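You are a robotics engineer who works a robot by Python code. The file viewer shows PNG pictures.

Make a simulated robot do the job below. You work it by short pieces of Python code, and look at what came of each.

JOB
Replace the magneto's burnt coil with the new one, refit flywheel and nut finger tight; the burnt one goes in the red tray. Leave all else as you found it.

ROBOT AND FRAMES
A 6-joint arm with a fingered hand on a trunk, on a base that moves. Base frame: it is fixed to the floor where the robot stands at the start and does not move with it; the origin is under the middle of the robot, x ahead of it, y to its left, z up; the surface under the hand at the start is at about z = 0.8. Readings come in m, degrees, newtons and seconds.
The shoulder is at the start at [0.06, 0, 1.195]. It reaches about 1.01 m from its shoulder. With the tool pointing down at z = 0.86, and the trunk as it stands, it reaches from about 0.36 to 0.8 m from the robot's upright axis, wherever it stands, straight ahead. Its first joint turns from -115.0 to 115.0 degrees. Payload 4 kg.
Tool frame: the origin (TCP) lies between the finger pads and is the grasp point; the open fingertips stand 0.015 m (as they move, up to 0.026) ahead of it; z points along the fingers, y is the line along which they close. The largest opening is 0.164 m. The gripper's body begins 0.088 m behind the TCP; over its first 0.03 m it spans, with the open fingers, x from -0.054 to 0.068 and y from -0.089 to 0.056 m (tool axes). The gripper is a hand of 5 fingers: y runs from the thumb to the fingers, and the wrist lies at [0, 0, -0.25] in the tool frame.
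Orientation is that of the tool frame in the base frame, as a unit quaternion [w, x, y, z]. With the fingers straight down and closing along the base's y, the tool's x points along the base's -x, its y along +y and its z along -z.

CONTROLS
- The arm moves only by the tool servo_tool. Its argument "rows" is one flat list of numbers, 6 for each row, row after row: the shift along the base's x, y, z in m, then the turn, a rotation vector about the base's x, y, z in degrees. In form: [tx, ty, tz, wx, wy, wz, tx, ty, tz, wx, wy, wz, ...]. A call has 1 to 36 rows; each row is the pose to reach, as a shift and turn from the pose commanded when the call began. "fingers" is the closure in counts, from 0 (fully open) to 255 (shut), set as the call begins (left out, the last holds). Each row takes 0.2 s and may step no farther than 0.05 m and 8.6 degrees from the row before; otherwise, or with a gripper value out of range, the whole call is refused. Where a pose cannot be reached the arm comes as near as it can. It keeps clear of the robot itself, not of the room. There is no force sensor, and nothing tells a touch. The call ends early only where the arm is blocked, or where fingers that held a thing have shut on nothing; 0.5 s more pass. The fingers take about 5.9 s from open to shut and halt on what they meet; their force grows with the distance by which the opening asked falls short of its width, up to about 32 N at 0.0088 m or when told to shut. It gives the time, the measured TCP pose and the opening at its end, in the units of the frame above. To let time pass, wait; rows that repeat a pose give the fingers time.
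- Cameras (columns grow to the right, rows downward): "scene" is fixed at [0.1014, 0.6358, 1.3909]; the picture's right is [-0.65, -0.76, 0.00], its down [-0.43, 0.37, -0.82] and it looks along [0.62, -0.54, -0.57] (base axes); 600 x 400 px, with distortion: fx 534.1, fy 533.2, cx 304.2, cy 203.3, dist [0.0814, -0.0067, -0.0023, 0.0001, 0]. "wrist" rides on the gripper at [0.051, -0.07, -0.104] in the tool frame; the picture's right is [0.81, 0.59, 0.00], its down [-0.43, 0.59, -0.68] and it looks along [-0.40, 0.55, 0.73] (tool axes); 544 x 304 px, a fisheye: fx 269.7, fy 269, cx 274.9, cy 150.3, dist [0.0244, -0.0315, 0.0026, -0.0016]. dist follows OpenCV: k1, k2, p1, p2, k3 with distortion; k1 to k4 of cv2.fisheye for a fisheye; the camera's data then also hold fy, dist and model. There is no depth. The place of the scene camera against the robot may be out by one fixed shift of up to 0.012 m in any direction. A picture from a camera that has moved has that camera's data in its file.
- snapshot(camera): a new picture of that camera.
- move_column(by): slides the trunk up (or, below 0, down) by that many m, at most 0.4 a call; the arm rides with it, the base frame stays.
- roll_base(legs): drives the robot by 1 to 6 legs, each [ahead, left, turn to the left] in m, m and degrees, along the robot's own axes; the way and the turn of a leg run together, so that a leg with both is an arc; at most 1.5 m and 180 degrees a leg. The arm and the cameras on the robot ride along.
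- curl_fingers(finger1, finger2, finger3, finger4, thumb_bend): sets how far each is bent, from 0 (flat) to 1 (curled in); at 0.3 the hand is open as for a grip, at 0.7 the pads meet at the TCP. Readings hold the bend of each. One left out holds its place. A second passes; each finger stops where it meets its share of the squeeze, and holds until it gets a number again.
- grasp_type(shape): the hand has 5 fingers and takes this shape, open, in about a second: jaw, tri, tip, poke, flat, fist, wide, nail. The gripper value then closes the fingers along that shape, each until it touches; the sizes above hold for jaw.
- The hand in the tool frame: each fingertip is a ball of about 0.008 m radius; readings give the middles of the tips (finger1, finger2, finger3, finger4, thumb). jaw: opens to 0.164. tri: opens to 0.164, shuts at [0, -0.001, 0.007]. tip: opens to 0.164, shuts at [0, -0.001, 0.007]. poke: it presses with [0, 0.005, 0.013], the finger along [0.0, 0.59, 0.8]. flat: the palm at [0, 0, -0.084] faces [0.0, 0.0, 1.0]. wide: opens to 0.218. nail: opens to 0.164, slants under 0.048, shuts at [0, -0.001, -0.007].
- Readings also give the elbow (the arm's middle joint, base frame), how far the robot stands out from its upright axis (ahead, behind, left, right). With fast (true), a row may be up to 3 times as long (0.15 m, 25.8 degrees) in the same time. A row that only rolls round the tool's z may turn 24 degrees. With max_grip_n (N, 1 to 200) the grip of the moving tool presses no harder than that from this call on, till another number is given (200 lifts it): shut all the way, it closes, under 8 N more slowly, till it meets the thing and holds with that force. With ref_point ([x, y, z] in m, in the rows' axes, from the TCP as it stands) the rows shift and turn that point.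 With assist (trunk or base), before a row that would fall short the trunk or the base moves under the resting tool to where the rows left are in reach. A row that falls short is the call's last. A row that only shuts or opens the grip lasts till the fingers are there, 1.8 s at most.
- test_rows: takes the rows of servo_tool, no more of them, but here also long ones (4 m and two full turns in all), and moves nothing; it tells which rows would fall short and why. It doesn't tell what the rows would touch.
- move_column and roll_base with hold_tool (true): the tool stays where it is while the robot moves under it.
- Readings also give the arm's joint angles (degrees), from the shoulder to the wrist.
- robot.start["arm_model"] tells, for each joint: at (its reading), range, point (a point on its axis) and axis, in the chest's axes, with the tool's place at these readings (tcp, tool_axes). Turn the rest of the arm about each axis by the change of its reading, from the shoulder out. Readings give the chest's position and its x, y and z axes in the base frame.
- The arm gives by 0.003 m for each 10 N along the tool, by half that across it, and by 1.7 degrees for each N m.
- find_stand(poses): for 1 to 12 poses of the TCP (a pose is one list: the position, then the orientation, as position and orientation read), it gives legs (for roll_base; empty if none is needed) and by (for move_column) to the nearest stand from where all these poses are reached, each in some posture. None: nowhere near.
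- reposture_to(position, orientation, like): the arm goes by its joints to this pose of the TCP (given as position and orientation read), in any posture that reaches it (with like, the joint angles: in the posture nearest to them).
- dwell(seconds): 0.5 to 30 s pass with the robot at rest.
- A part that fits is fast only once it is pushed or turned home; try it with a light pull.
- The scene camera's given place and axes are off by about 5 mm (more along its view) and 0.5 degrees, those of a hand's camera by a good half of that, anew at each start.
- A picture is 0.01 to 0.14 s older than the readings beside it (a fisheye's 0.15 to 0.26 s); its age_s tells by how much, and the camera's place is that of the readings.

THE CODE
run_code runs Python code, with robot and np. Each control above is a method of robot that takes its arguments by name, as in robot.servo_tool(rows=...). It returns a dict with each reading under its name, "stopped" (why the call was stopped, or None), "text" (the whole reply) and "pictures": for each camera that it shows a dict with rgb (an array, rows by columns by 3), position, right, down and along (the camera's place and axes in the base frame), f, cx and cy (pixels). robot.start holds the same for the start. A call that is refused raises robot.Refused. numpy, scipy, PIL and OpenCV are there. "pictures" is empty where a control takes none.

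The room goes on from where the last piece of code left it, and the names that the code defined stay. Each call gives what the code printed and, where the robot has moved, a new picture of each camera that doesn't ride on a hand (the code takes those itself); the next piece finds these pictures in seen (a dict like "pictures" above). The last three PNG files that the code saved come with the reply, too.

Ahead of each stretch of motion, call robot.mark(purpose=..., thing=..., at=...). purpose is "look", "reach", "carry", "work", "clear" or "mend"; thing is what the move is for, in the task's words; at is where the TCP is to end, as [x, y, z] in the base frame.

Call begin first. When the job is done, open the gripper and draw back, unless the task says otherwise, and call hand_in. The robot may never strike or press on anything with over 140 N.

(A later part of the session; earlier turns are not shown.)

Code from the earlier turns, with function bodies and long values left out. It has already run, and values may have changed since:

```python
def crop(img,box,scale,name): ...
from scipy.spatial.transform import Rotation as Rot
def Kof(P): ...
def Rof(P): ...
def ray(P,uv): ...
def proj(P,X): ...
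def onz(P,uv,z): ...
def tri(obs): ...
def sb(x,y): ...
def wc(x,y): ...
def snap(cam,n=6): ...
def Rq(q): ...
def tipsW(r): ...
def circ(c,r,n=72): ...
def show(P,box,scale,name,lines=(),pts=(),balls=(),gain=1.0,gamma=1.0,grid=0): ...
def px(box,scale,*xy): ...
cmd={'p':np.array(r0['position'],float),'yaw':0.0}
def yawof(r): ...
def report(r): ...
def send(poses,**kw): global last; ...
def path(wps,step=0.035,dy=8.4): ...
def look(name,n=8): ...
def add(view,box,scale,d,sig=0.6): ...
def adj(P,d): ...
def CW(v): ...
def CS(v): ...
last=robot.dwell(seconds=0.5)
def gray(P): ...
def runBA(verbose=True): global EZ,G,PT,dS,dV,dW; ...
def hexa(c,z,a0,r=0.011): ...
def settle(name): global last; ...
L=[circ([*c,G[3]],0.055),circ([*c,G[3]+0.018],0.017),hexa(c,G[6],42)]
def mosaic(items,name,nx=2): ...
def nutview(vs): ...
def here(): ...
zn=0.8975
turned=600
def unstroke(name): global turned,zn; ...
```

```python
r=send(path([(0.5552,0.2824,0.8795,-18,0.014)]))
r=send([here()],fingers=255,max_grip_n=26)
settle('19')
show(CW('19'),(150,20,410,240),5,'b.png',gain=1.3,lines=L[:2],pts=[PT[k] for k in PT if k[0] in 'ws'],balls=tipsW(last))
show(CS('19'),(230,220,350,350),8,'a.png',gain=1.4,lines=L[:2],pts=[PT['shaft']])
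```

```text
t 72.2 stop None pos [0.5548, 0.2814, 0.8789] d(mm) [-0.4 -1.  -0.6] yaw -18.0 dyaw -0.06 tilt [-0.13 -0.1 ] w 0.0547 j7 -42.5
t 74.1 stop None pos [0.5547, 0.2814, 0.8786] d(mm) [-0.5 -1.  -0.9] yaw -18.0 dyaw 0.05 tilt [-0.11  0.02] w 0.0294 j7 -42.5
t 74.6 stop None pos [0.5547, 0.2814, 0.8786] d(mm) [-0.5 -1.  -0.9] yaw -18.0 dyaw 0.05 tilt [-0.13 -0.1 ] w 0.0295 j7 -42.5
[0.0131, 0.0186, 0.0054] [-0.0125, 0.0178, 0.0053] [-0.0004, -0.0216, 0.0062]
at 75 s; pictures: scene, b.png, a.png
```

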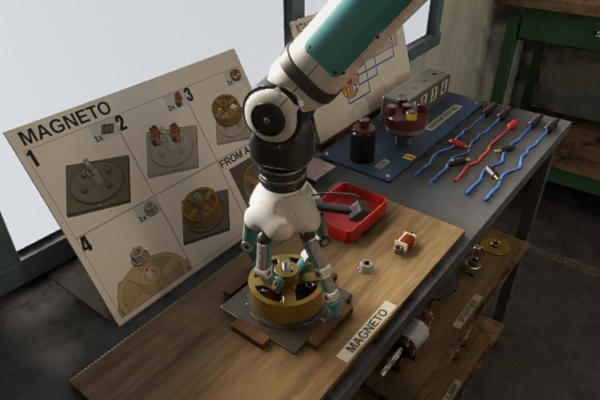

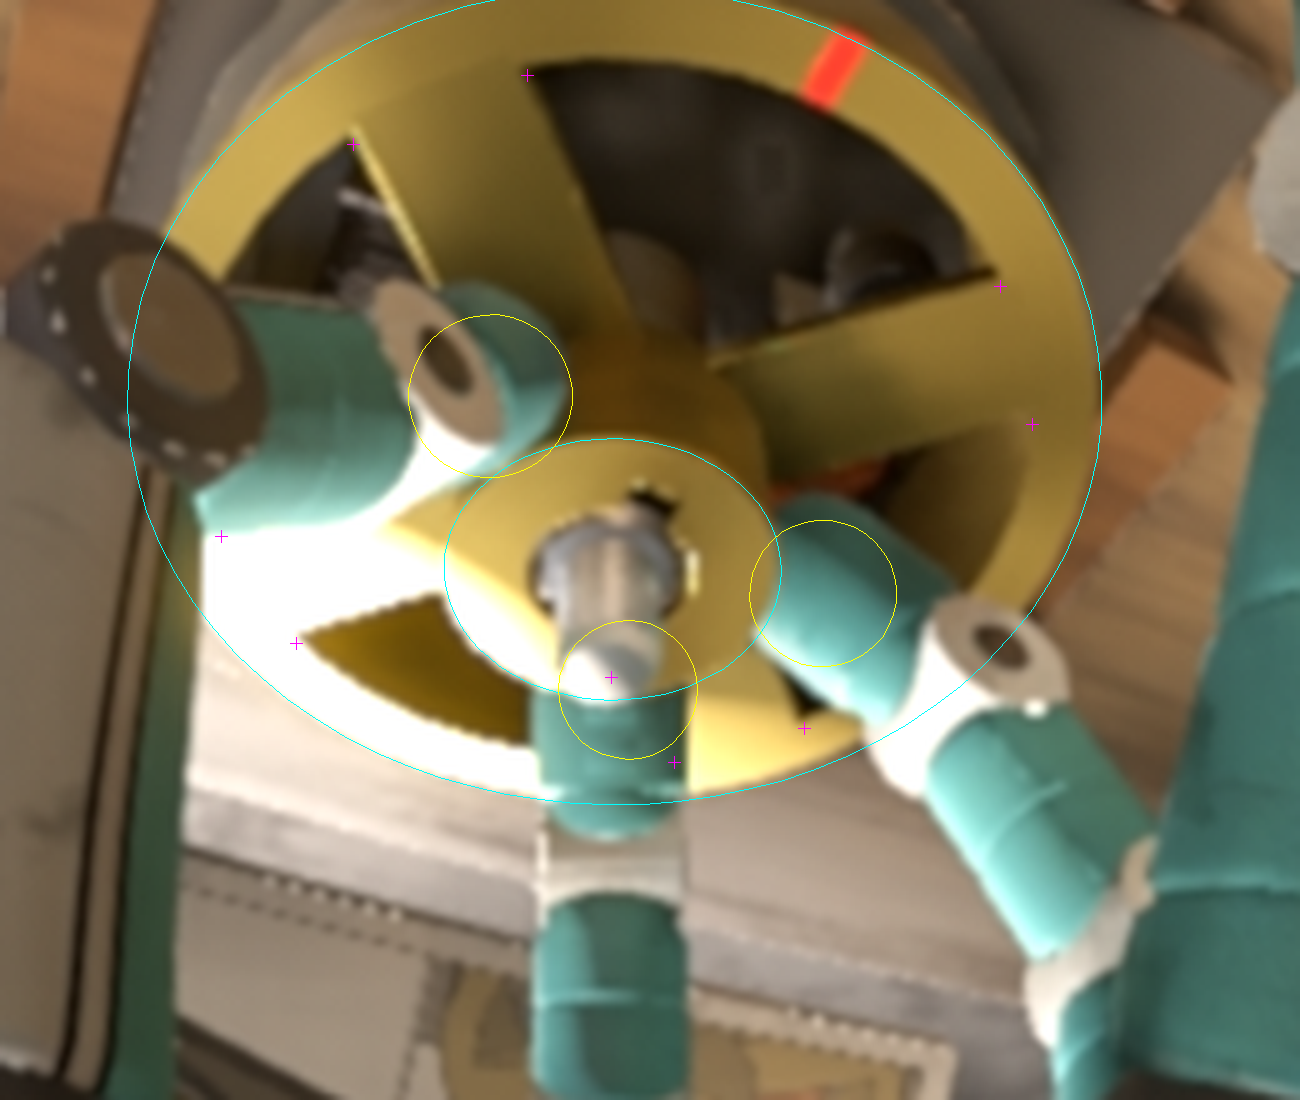

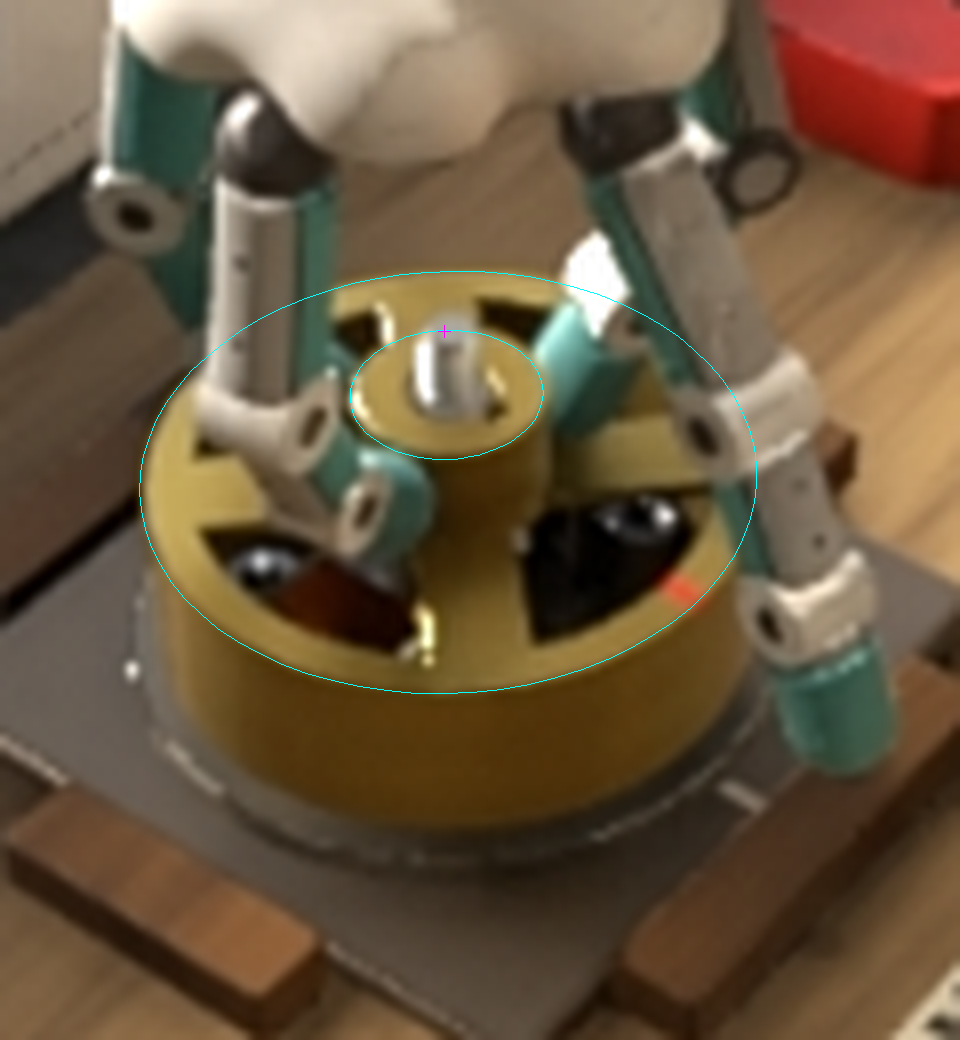

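```python
robot.mark(purpose='work',thing='flywheel',at=[0.5554,0.2804,0.96])
r=send(path([(0.5552,0.2824,0.8945,-18,0.003)]))
settle('20')
show(CW('20'),(150,20,410,240),5,'b.png',gain=1.3,pts=[PT['shaft']])
show(CS('20'),(215,220,360,360),8,'a.png',gain=1.4,lines=L[:2],pts=[PT[k] for k in ('shaft','pBL','pFR')])
```

```text
t 76.0 stop None pos [0.5543, 0.2805, 0.8966] d(mm) [-0.9 -1.9  2.1] yaw -18.0 dyaw -0.06 tilt [-0.26 -0.19] w 0.0296 j7 -42.5
t 76.5 stop None pos [0.5546, 0.2806, 0.8968] d(mm) [-0.6 -1.8  2.3] yaw -18.0 dyaw -0.06 tilt [-0.26 -0.19] w 0.0296 j7 -42.5
[0.0131, 0.0186, 0.0054] [-0.0131, 0.0177, 0.0062] [-0.0004, -0.0216, 0.0062]
at 77 s; pictures: scene, b.png, a.png
```

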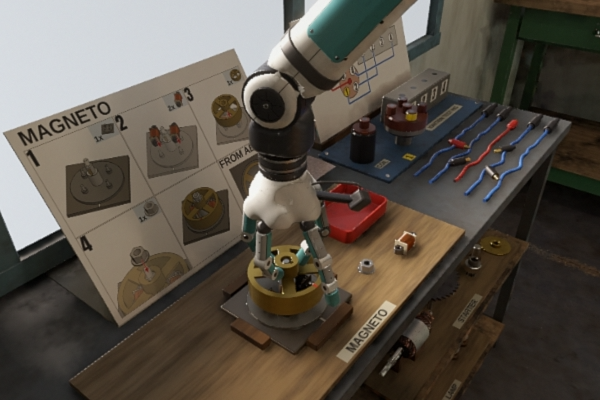

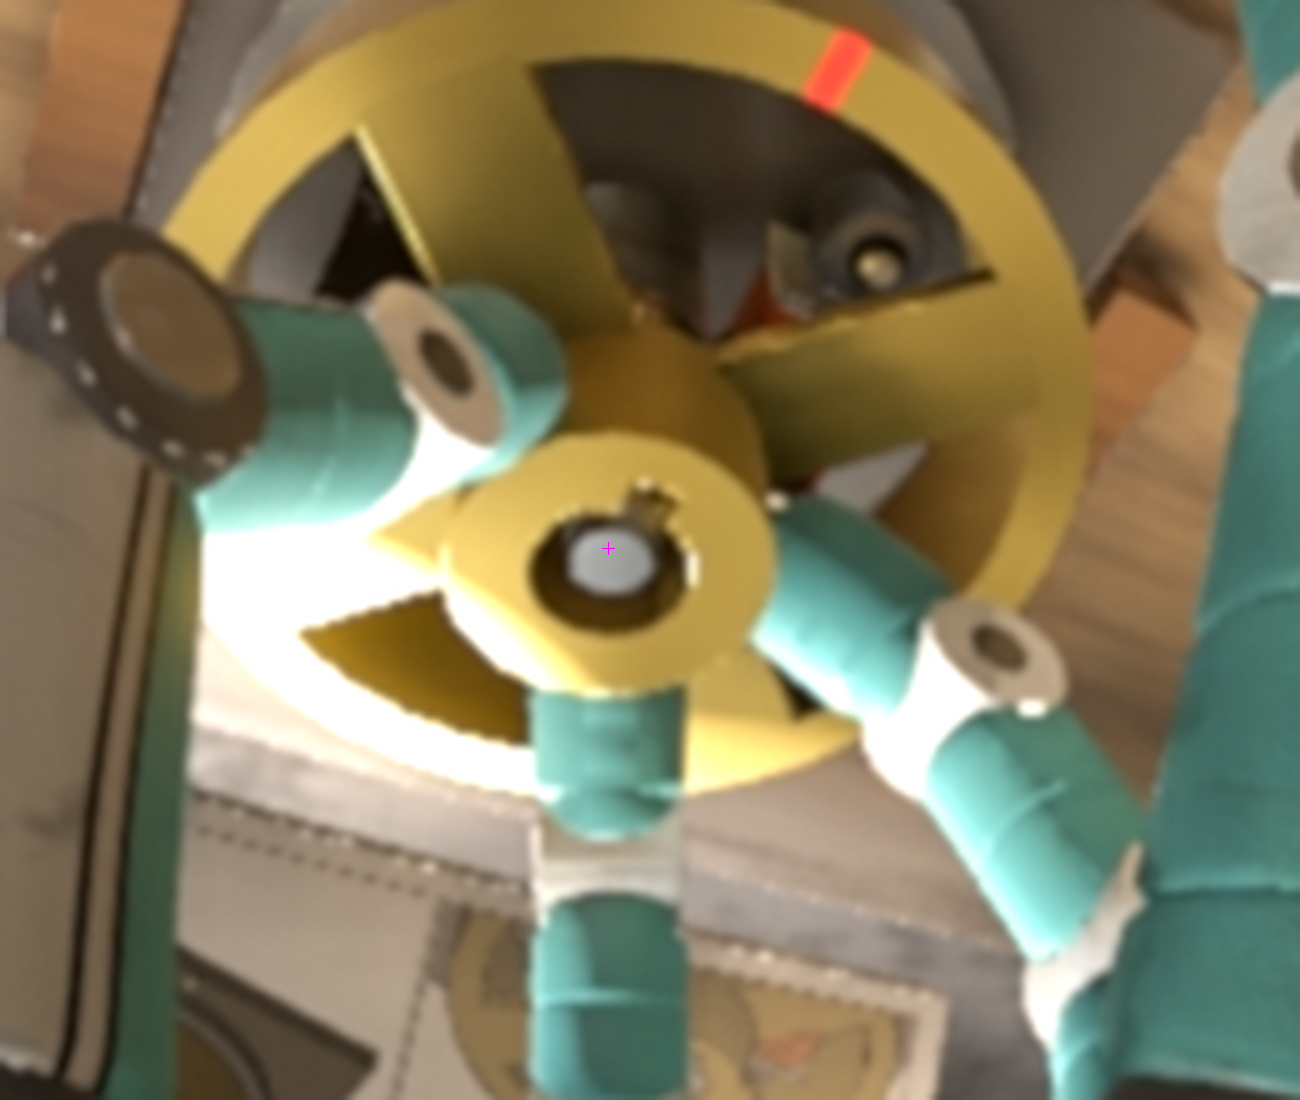

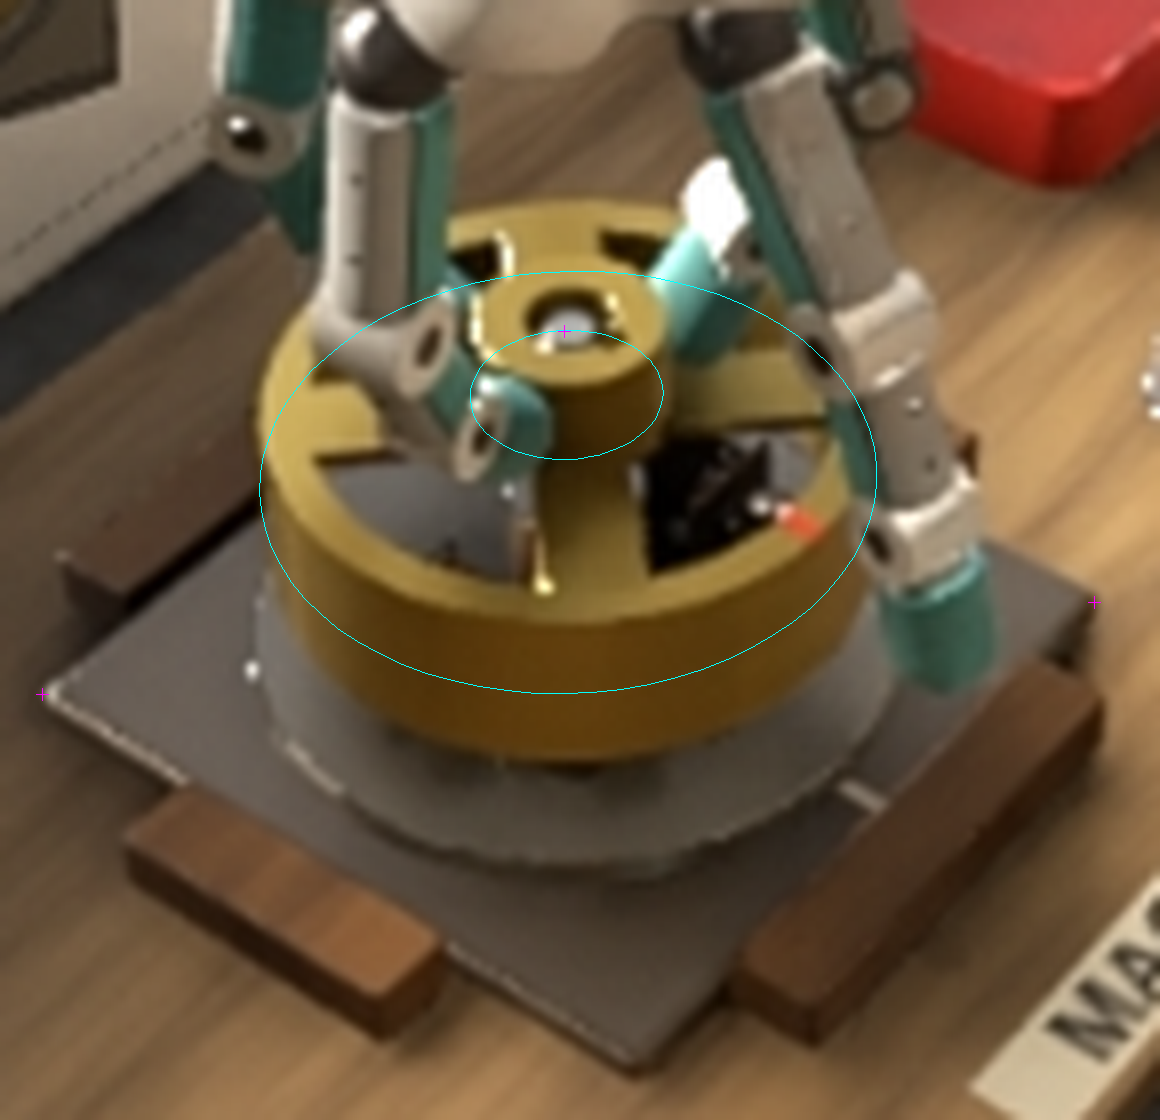

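```python
robot.mark(purpose='carry',thing='flywheel',at=[0.521,0.447,0.8615])
r=send(path([(0.5552,0.2824,0.925,-18,0.008),(0.5552,0.2824,0.962,-18,0.015),(0.550,0.305,0.966,-18,0.025),(0.528,0.415,0.955,-18,0.03),(0.521,0.449,0.915,-18,0.027),(0.521,0.449,0.875,-18,0.02),(0.521,0.449,0.868,-18,0.007)]))
settle('21')
show(CW('21'),(0,0,544,304),2.5,'b.png',gain=1.3)
pp=np.array(last['position'])
show(CS('21'),(150,230,360,400),6,'a.png',gain=1.4,lines=[circ(pp+[0,0,-0.0168],0.055),circ([pp[0],pp[1],0.812],0.055)])
```

```text
t 80.5 stop None pos [0.52, 0.4495, 0.8695] d(mm) [-1.   0.5  1.5] yaw -18.0 dyaw -0.06 tilt [-0.26 -0.19] w 0.0291 j7 -27.8
t 81.0 stop None pos [0.52, 0.4495, 0.8695] d(mm) [-1.   0.5  1.5] yaw -18.0 dyaw -0.06 tilt [-0.26 -0.19] w 0.0291 j7 -27.8
[0.0131, 0.0186, 0.0054] [-0.0131, 0.0177, 0.0062] [-0.0004, -0.0216, 0.0062]
at 81 s; pictures: scene, b.png, a.png
```

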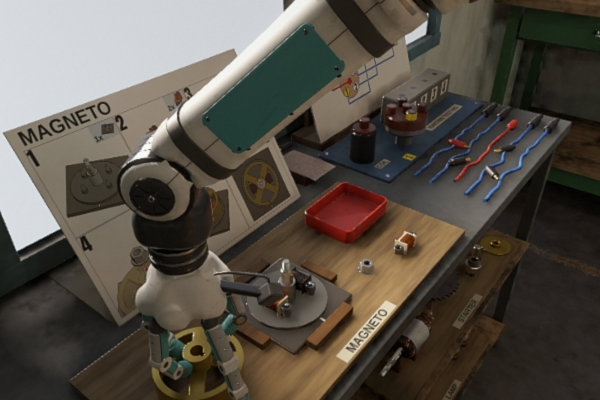

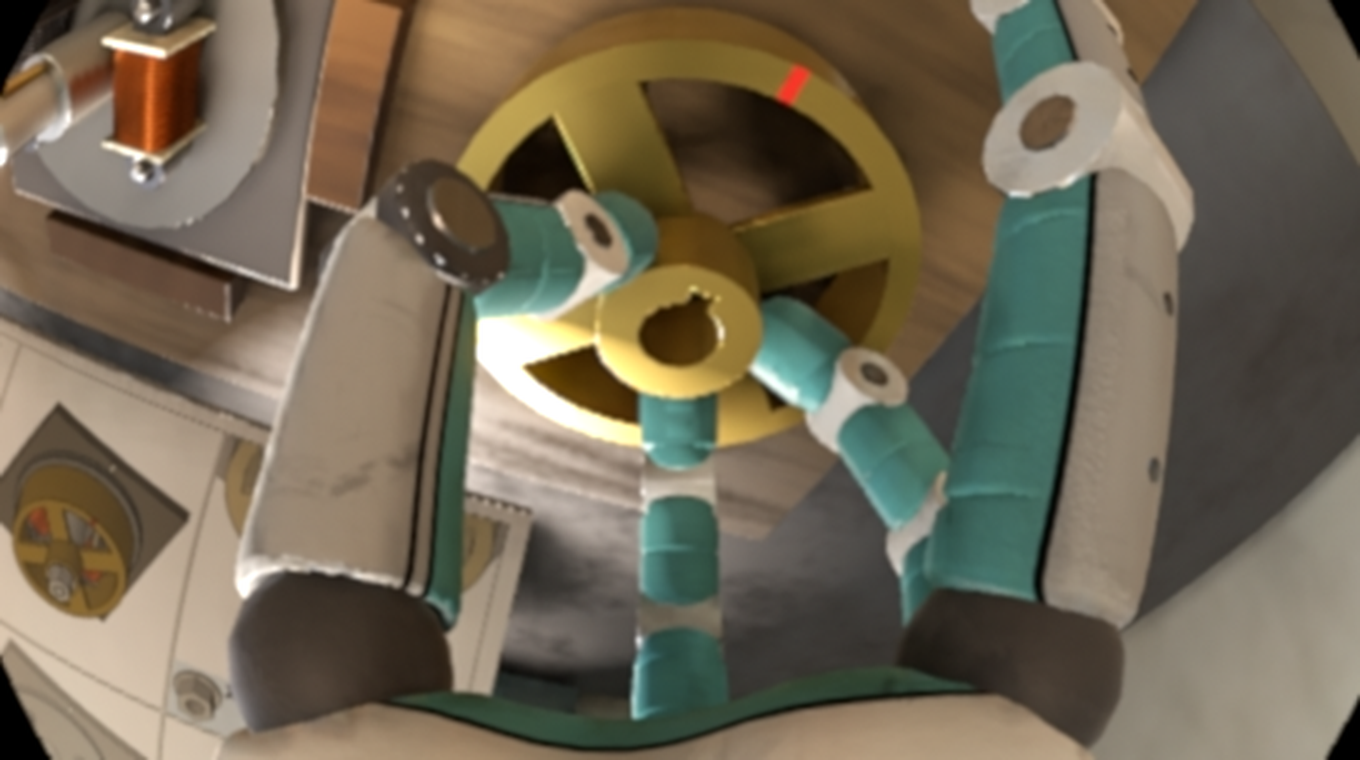

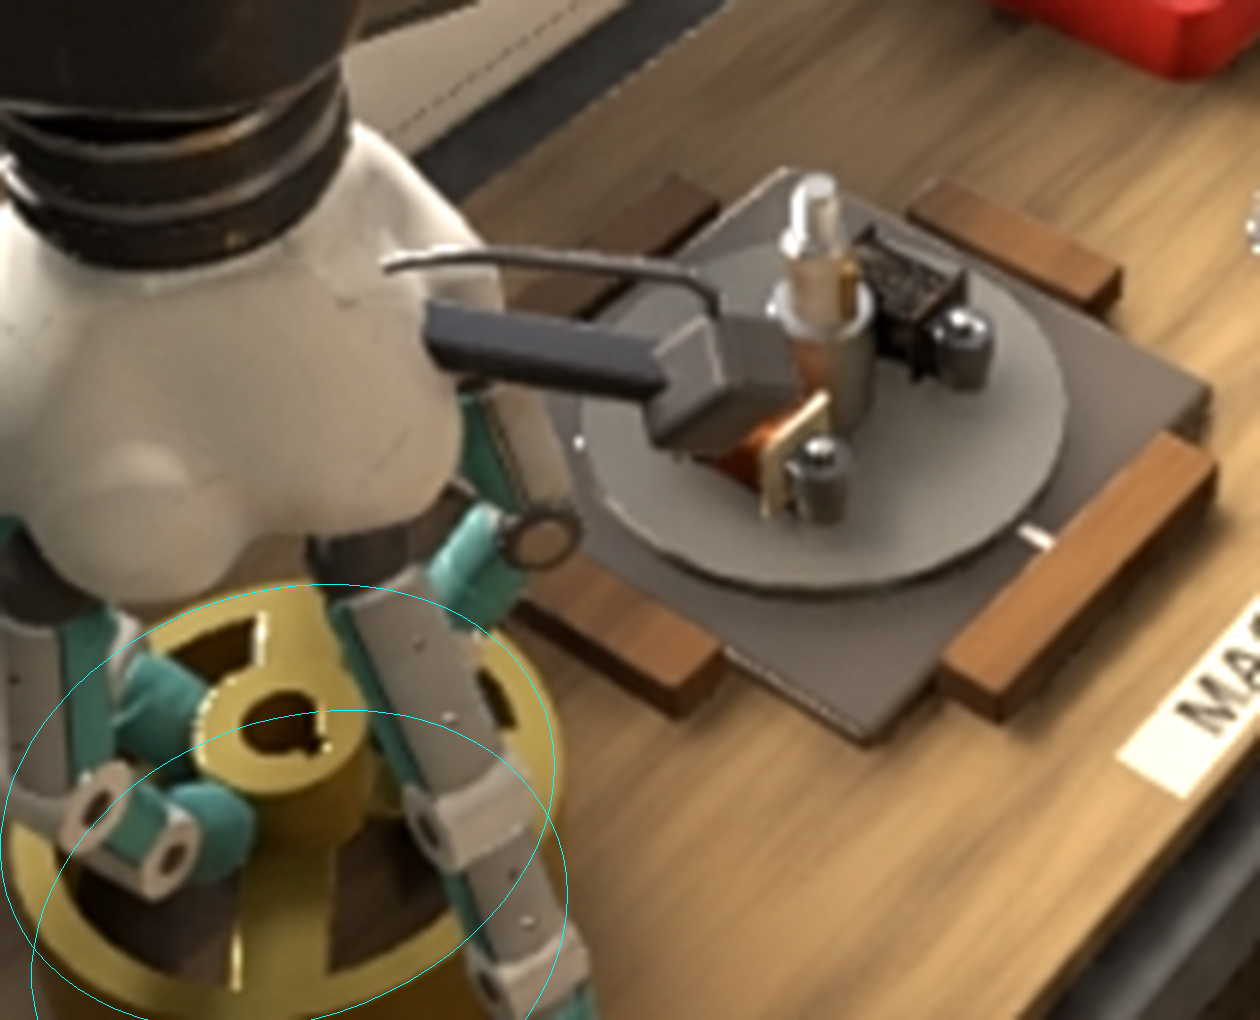

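```python
r=send(path([(0.521,0.449,0.8596,-18,0.003)]))
robot.mark(purpose='clear',thing='flywheel',at=[0.521,0.449,0.90])
r=send([here()],fingers=170); fw_cmd=cmd['p'].copy(); fw_read=np.array(r['position'])
r=send(path([(0.521,0.449,0.895,-18,0.02),(0.524,0.432,0.935,-18)]))
settle('22')
U=np.array([np.cos(G[2]),np.sin(G[2]),0]); V=np.array([-U[1],U[0],0]); O=np.array([G[0],G[1],0])
def uvz(X): X=np.array(X); return np.round(np.array([(X-O)@U,(X-O)@V,X[2]])*1000,1)
def M(u,v,z): return O+U*u/1000+V*v/1000+[0,0,z/1000]
for z in (0.838,0.842,0.846):
    print(z,[uvz(onz(CS('21'),px((150,230),6,*q),z)) for q in [(962,322),(820,447),(965,270),(870,228),(828,397),(765,455)]])
show(CS('22'),(240,245,335,340),12,'a.png',gain=1.5,gamma=0.8,lines=[circ(M(0,0,855),0.012),circ(M(0,0,822),0.06),circ(M(0,0,879),0.008)])
show(CW('22'),(0,0,544,304),2.5,'b.png',gain=1.3)
```

```text
t 81.8 stop None pos [0.5201, 0.4482, 0.8628] d(mm) [-0.9 -0.8  3.2] yaw -18.0 dyaw -0.06 tilt [-0.26 -0.19] w 0.0291 j7 -27.8
t 83.5 stop None pos [0.5191, 0.4463, 0.8614] d(mm) [-1.9 -2.7  1.8] yaw -18.0 dyaw -0.06 tilt [-0.26 -0.19] w 0.0541 j7 -27.8
t 84.8 stop None pos [0.5244, 0.4308, 0.9363] d(mm) [ 0.4 -1.2  1.3] yaw -18.0 dyaw -0.06 tilt [-0.13 -0.1 ] w 0.0544 j7 -29.3
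t 85.3 stop None pos [0.5244, 0.431, 0.9359] d(mm) [ 0.4 -1.   0.9] yaw -18.0 dyaw -0.06 tilt [-0.26 -0.19] w 0.0544 j7 -29.2
[0.0211, 0.029, 0.0068] [-0.0209, 0.0277, 0.007] [0.0002, -0.0347, 0.0069]
0.838 [array([-18.5, -33.1, 838. ]), array([-17.5,  21.1, 838. ]), array([ -7.7, -48.7, 838. ]), array([ 21.1, -46.6, 838. ]), array([ -8.6,   7.1, 838. ]), array([ -8.8,  30.9, 838. ])]
0.842 [array([-21.1, -29.7, 842. ]), array([-20. ,  24.1, 842. ]), array([-10.4, -45.1, 842. ]), array([ 18.2, -43.1, 842. ]), array([-11.2,  10.2, 842. ]), array([-11.5,  33.8, 842. ])]
0.846 [array([-23.6, -26.3, 846. ]), array([-22.6,  27.1, 846. ]), array([-13. , -41.6, 846. ]), array([ 15.4, -39.6, 846. ]), array([-13.8,  13.3, 846. ]), array([-14.1,  36.8, 846. ])]
at 85 s; pictures: scene, a.png, b.png
```

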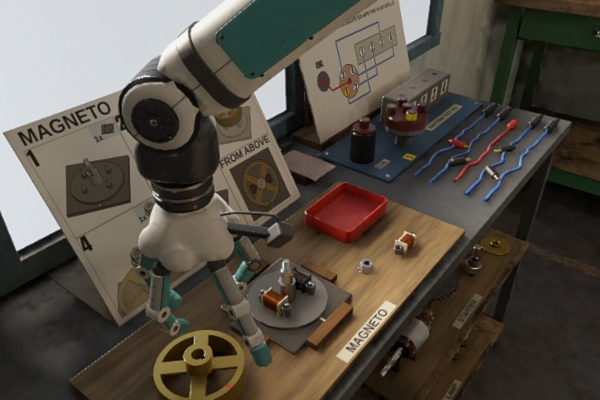

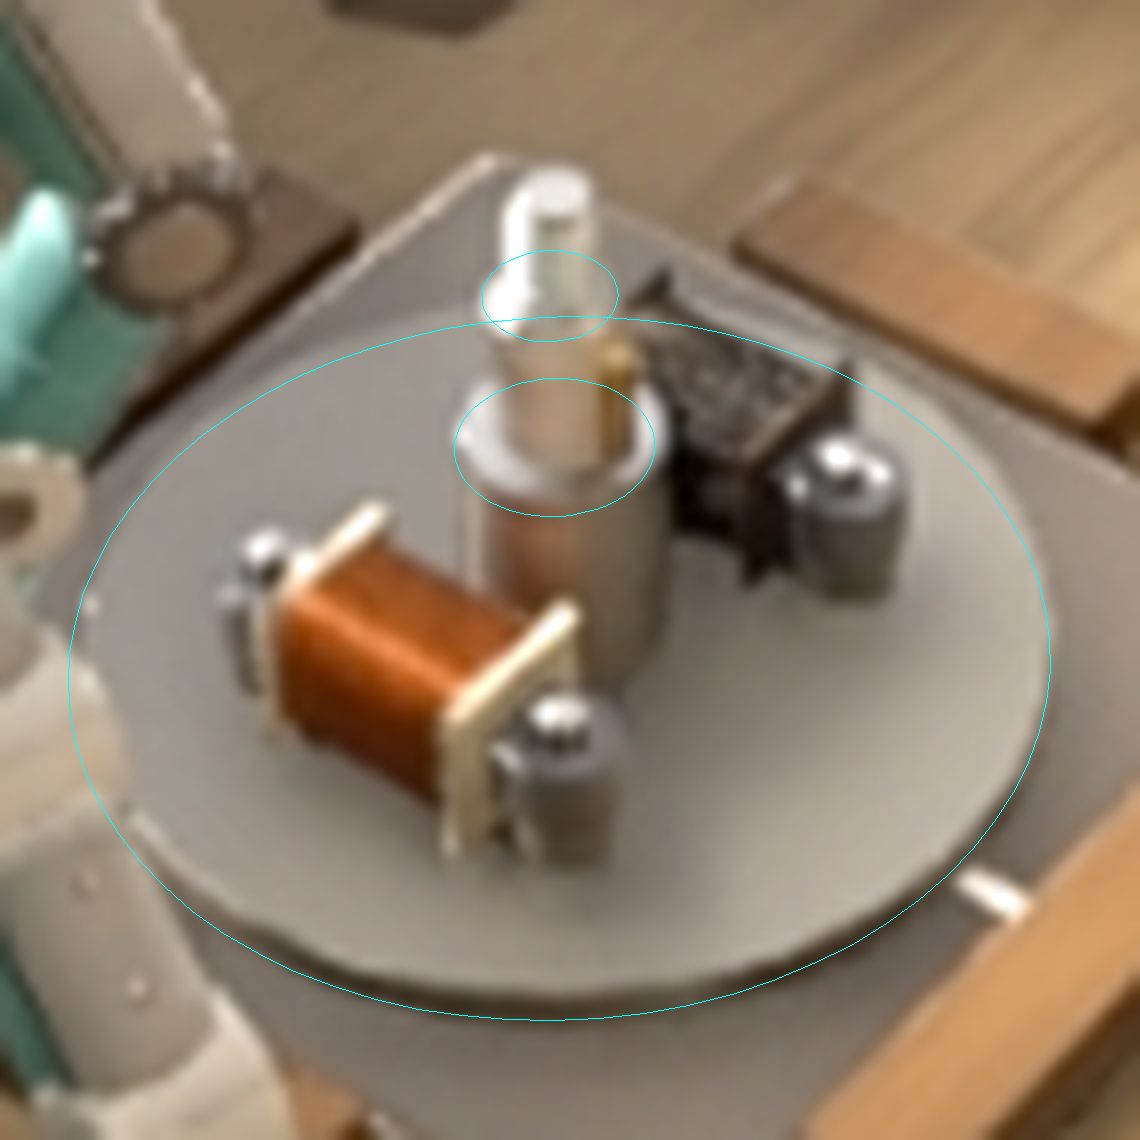

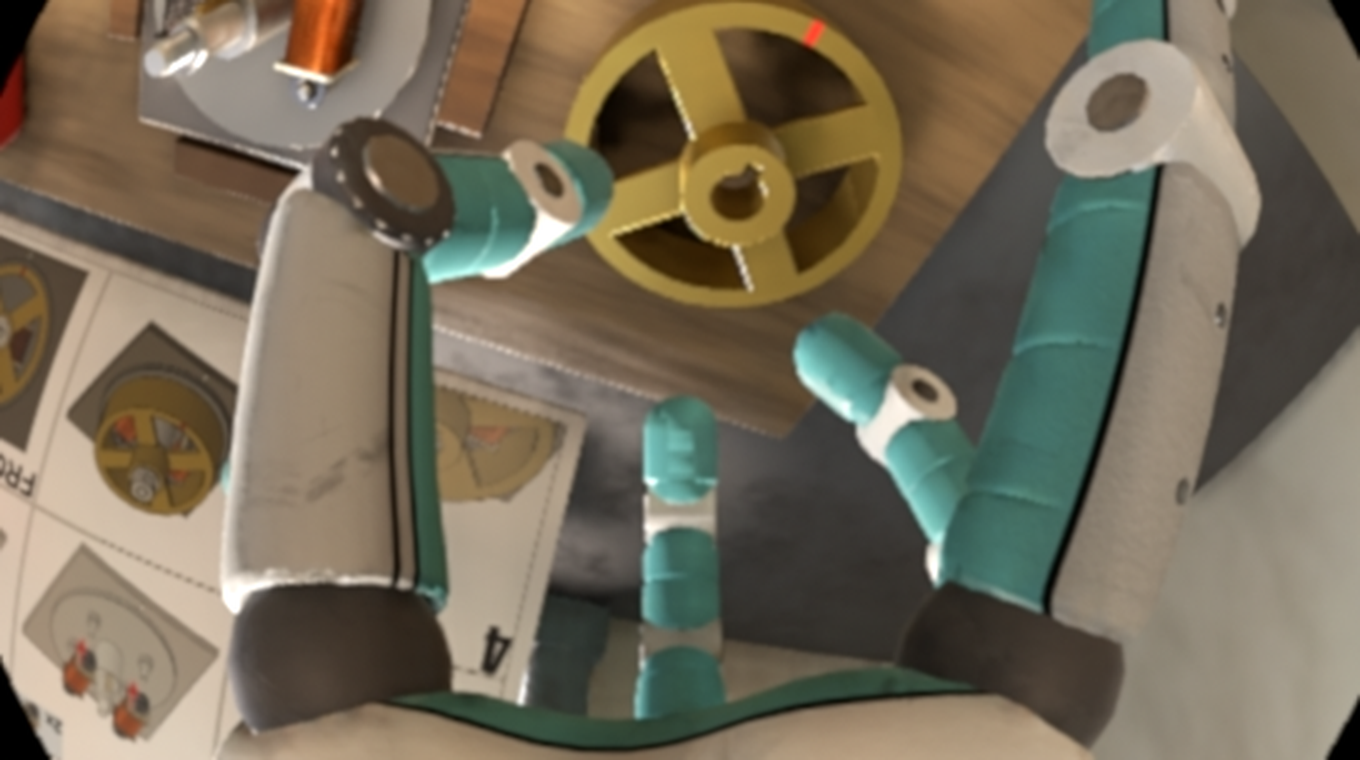

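```python
YC=101.7
OFF=np.array([0.0005,0.0016,-0.001])
robot.mark(purpose='reach',thing='burnt coil',at=[float(x) for x in M(-15.5,-27,845)])
r=send(path([(*(M(-15.5,-15,930)+OFF),85),(*(M(-15.5,-27,915)+OFF),YC)]),fingers=190)
settle('23')
show(CW('23'),(160,0,400,170),6,'b.png',gain=1.3,gamma=0.8,pts=[M(a,b,846) for a in (-23.5,23.5) for b in (-27,27)]+[PT['shaft']])
show(CS('23'),(240,235,345,340),10,'a.png',gain=1.5,gamma=0.8,pts=[M(a,b,846) for a in (-23.5,23.5) for b in (-27,27)])
```

```text
t 88.8 stop None pos [0.5459, 0.2519, 0.915] d(mm) [-0.3 -0.5  1. ] yaw 101.7 dyaw 0.07 tilt [-0.12  0.39] w 0.0408 j7 -165.0
t 89.3 stop None pos [0.5459, 0.252, 0.9152] d(mm) [-0.3 -0.4  1.2] yaw 101.7 dyaw -0.09 tilt [-0.03  0.32] w 0.0408 j7 -164.8
[0.0168, 0.0224, 0.0064] [-0.0171, 0.0238, 0.0069] [-0.0005, -0.0286, 0.0071]
at 89 s; pictures: scene, b.png, a.png
```

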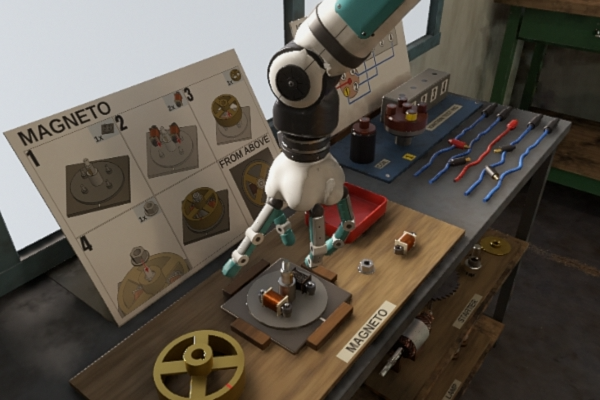

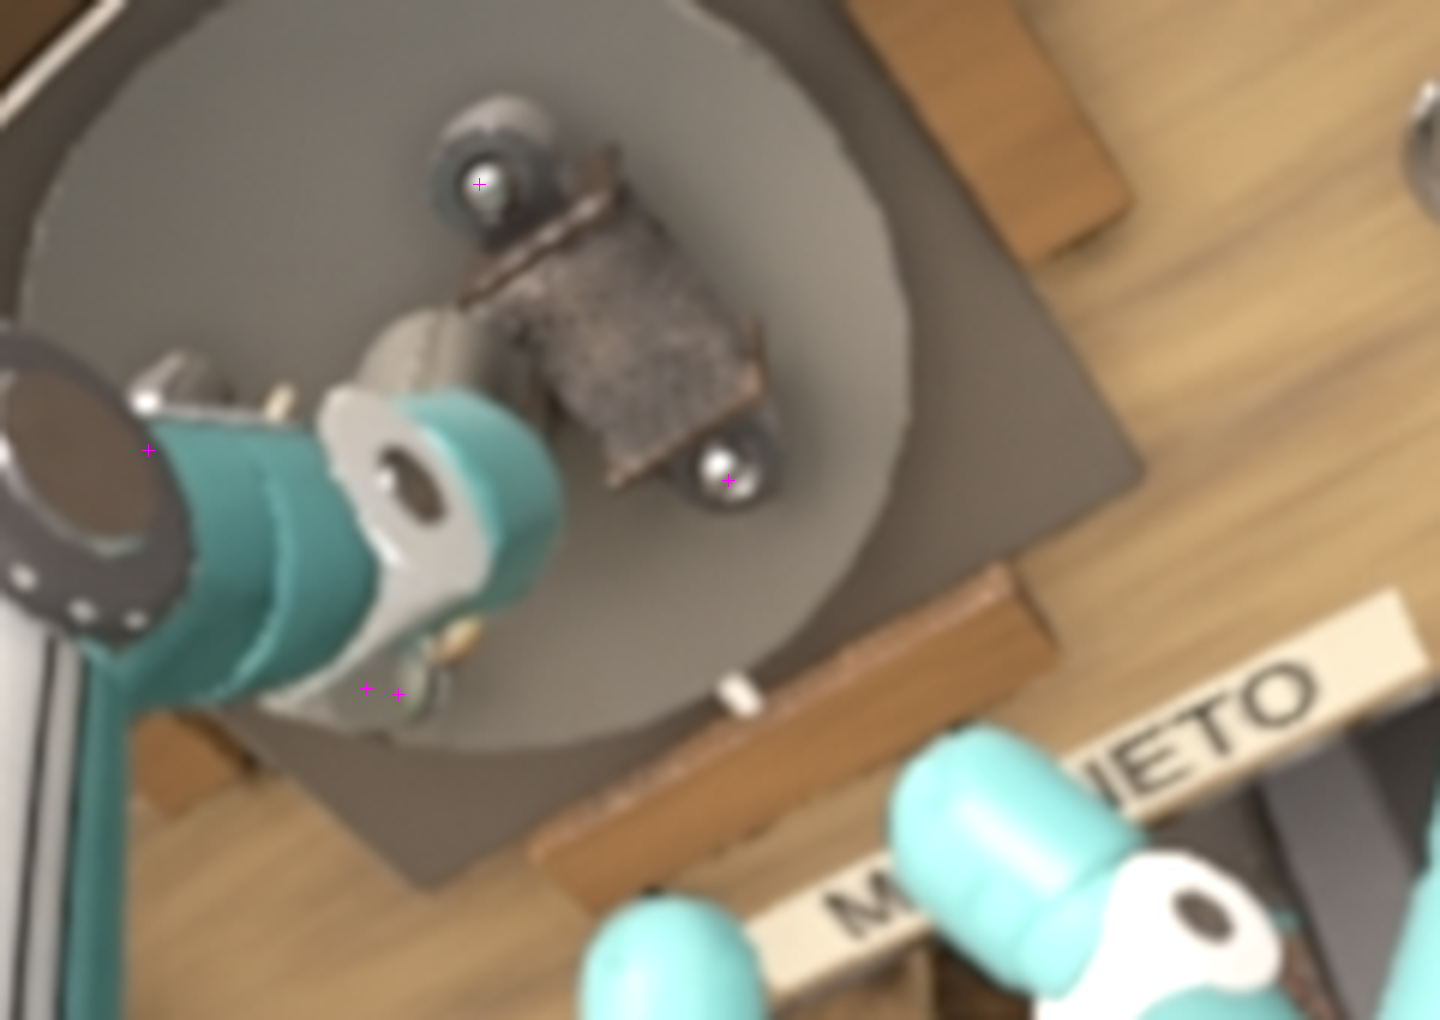

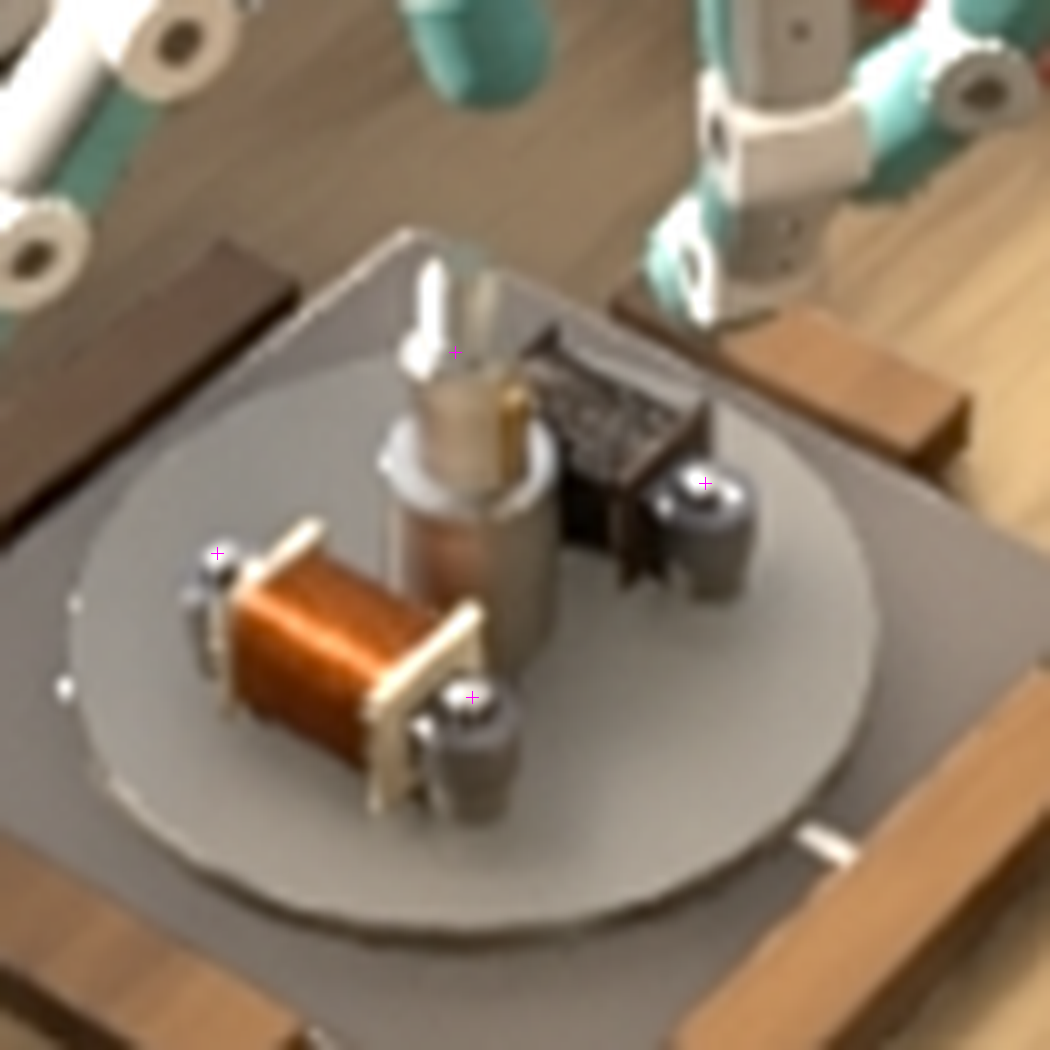

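```python
def coil_lines(C,R,hl=23.3,lz=(-5,5),lr=7.0,cw=12,ch=11,cu=(13.2,15.5)):
    out=[]
    for s in (-1,1):
        for z in lz: out.append(circ([s*hl,0,z],lr,36))
        for u in cu: out.append(np.array([[s*u,-cw,ch],[s*u,cw,ch],[s*u,cw,-ch],[s*u,-cw,-ch],[s*u,-cw,ch]]))
    return [R.apply(l/1000)+C for l in out]
RZ=lambda d: Rot.from_euler('z',d,degrees=True)
CL=coil_lines(M(0,-27,837),RZ(11.66))+coil_lines(M(0,27,837),RZ(11.66))+[circ(M(0,0,824.5),0.06)]
nc=np.mean([PT[k] for k in ('cLB','cLF','cRB','cRF')],0); nc[2]=0.8232
NL=coil_lines(nc,RZ(101.3))
show(CS('23'),(250,255,330,325),16,'a.png',gain=1.5,gamma=0.8,lines=CL)
show(CW('23'),(215,5,305,95),12,'b.png',gain=1.3,gamma=0.8,lines=CL)
mosaic([((CW('21'),(25,0,105,85),8),dict(gain=1.3,lines=CL)),((CS('23'),(385,224,425,264),16),dict(gain=1.4,lines=NL))],'c.png')
```

```text
at 89 s; pictures: a.png, b.png, c.png
```

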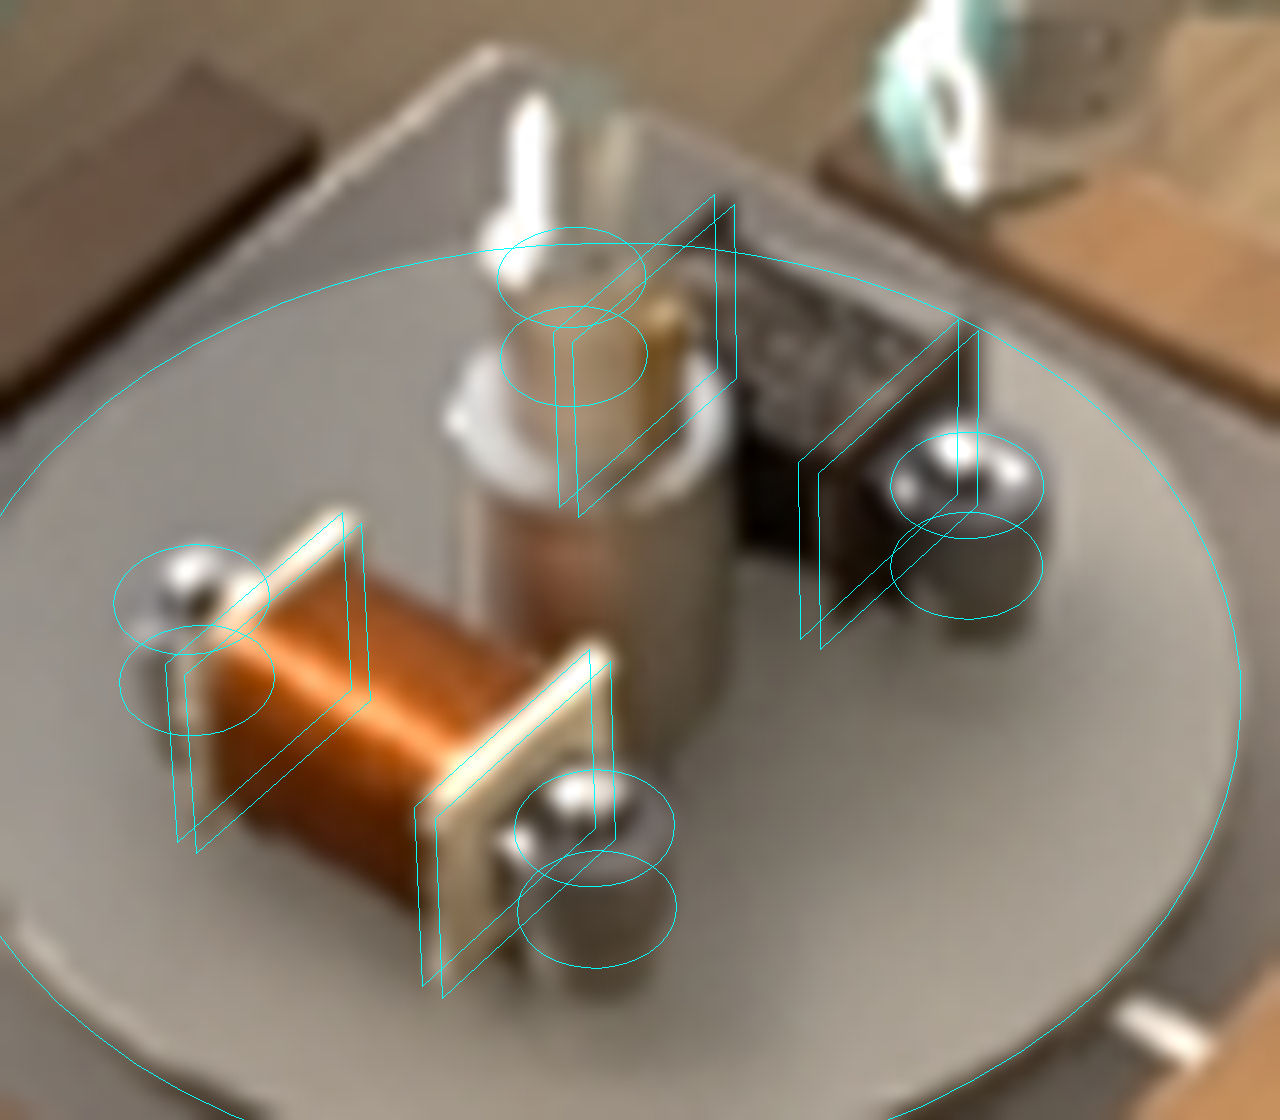

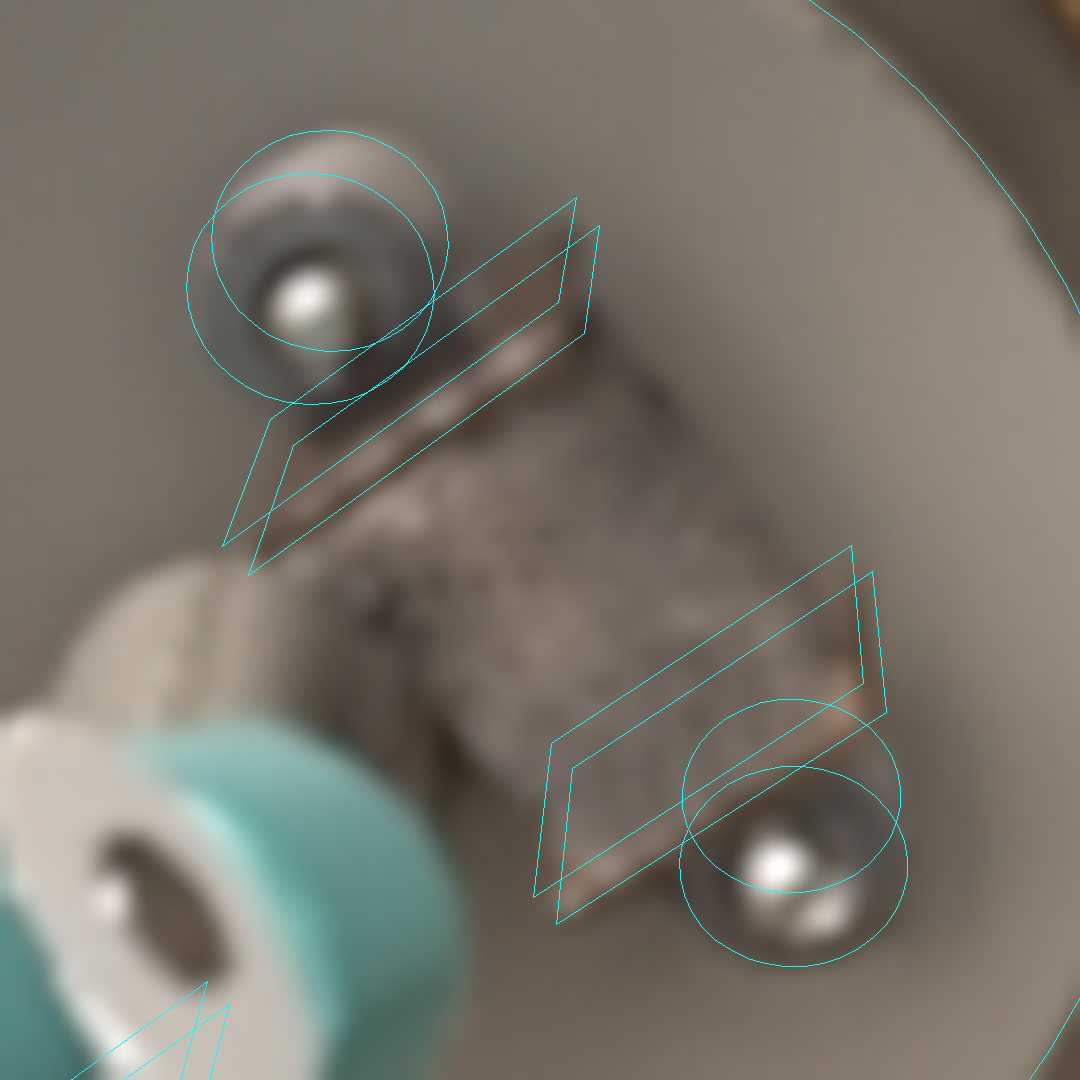

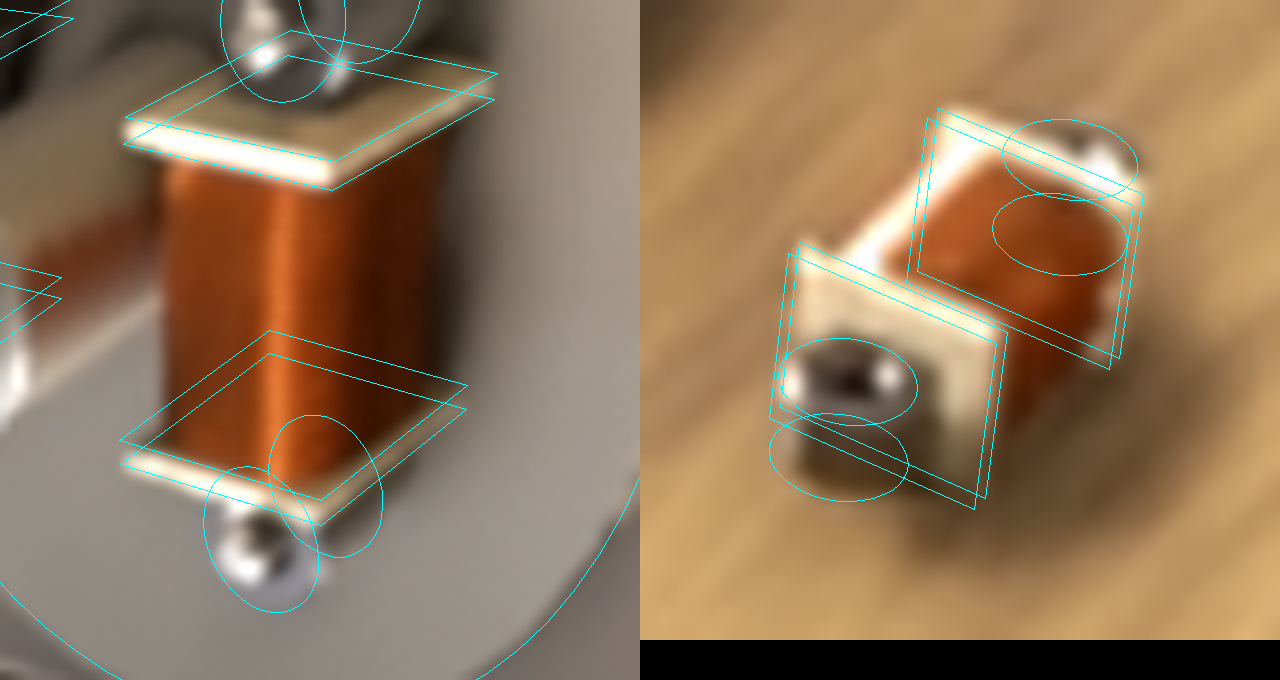

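```python
last=robot.curl_fingers(finger2=0.60,finger3=0.60,thumb_bend=0.44); print(last['bend'],last['fingertips'])
OFF=np.array([0.0004,0.0008,-0.001])
r=send(path([(*(M(-15,-27,865)+OFF),YC,0.02),(*(M(-15,-27,844)+OFF),YC,0.008)]),max_grip_n=18)
settle('24')
CL=coil_lines(M(0,-27,837),RZ(11.66),hl=23)
show(CW('24'),(150,10,370,190),6,'b.png',gain=1.3,gamma=0.8,lines=CL,balls=tipsW(last))
show(CS('24'),(240,235,345,340),10,'a.png',gain=1.5,gamma=0.8,balls=tipsW(last))
```

```text
[0.0, 0.6, 0.6, 0.0, 0.44] [[0.1116, -0.0362, -0.0086], [0.0168, 0.0224, 0.0064], [-0.0171, 0.0238, 0.0069], [-0.1126, -0.0363, -0.0108], [0.0004, -0.0612, 0.0074]]
t 91.7 stop None pos [0.5465, 0.2507, 0.8452] d(mm) [-0.1 -1.   2.2] yaw 101.7 dyaw -0.09 tilt [-0.12  0.39] w 0.1002 j7 -165.1
t 92.2 stop None pos [0.5464, 0.2508, 0.8456] d(mm) [-0.2 -0.9  2.6] yaw 101.7 dyaw -0.09 tilt [-0.03  0.32] w 0.1003 j7 -165.1
[0.0168, 0.0224, 0.0064] [-0.0171, 0.0238, 0.0069] [0.0, -0.0619, 0.0075]
at 92 s; pictures: scene, b.png, a.png
```

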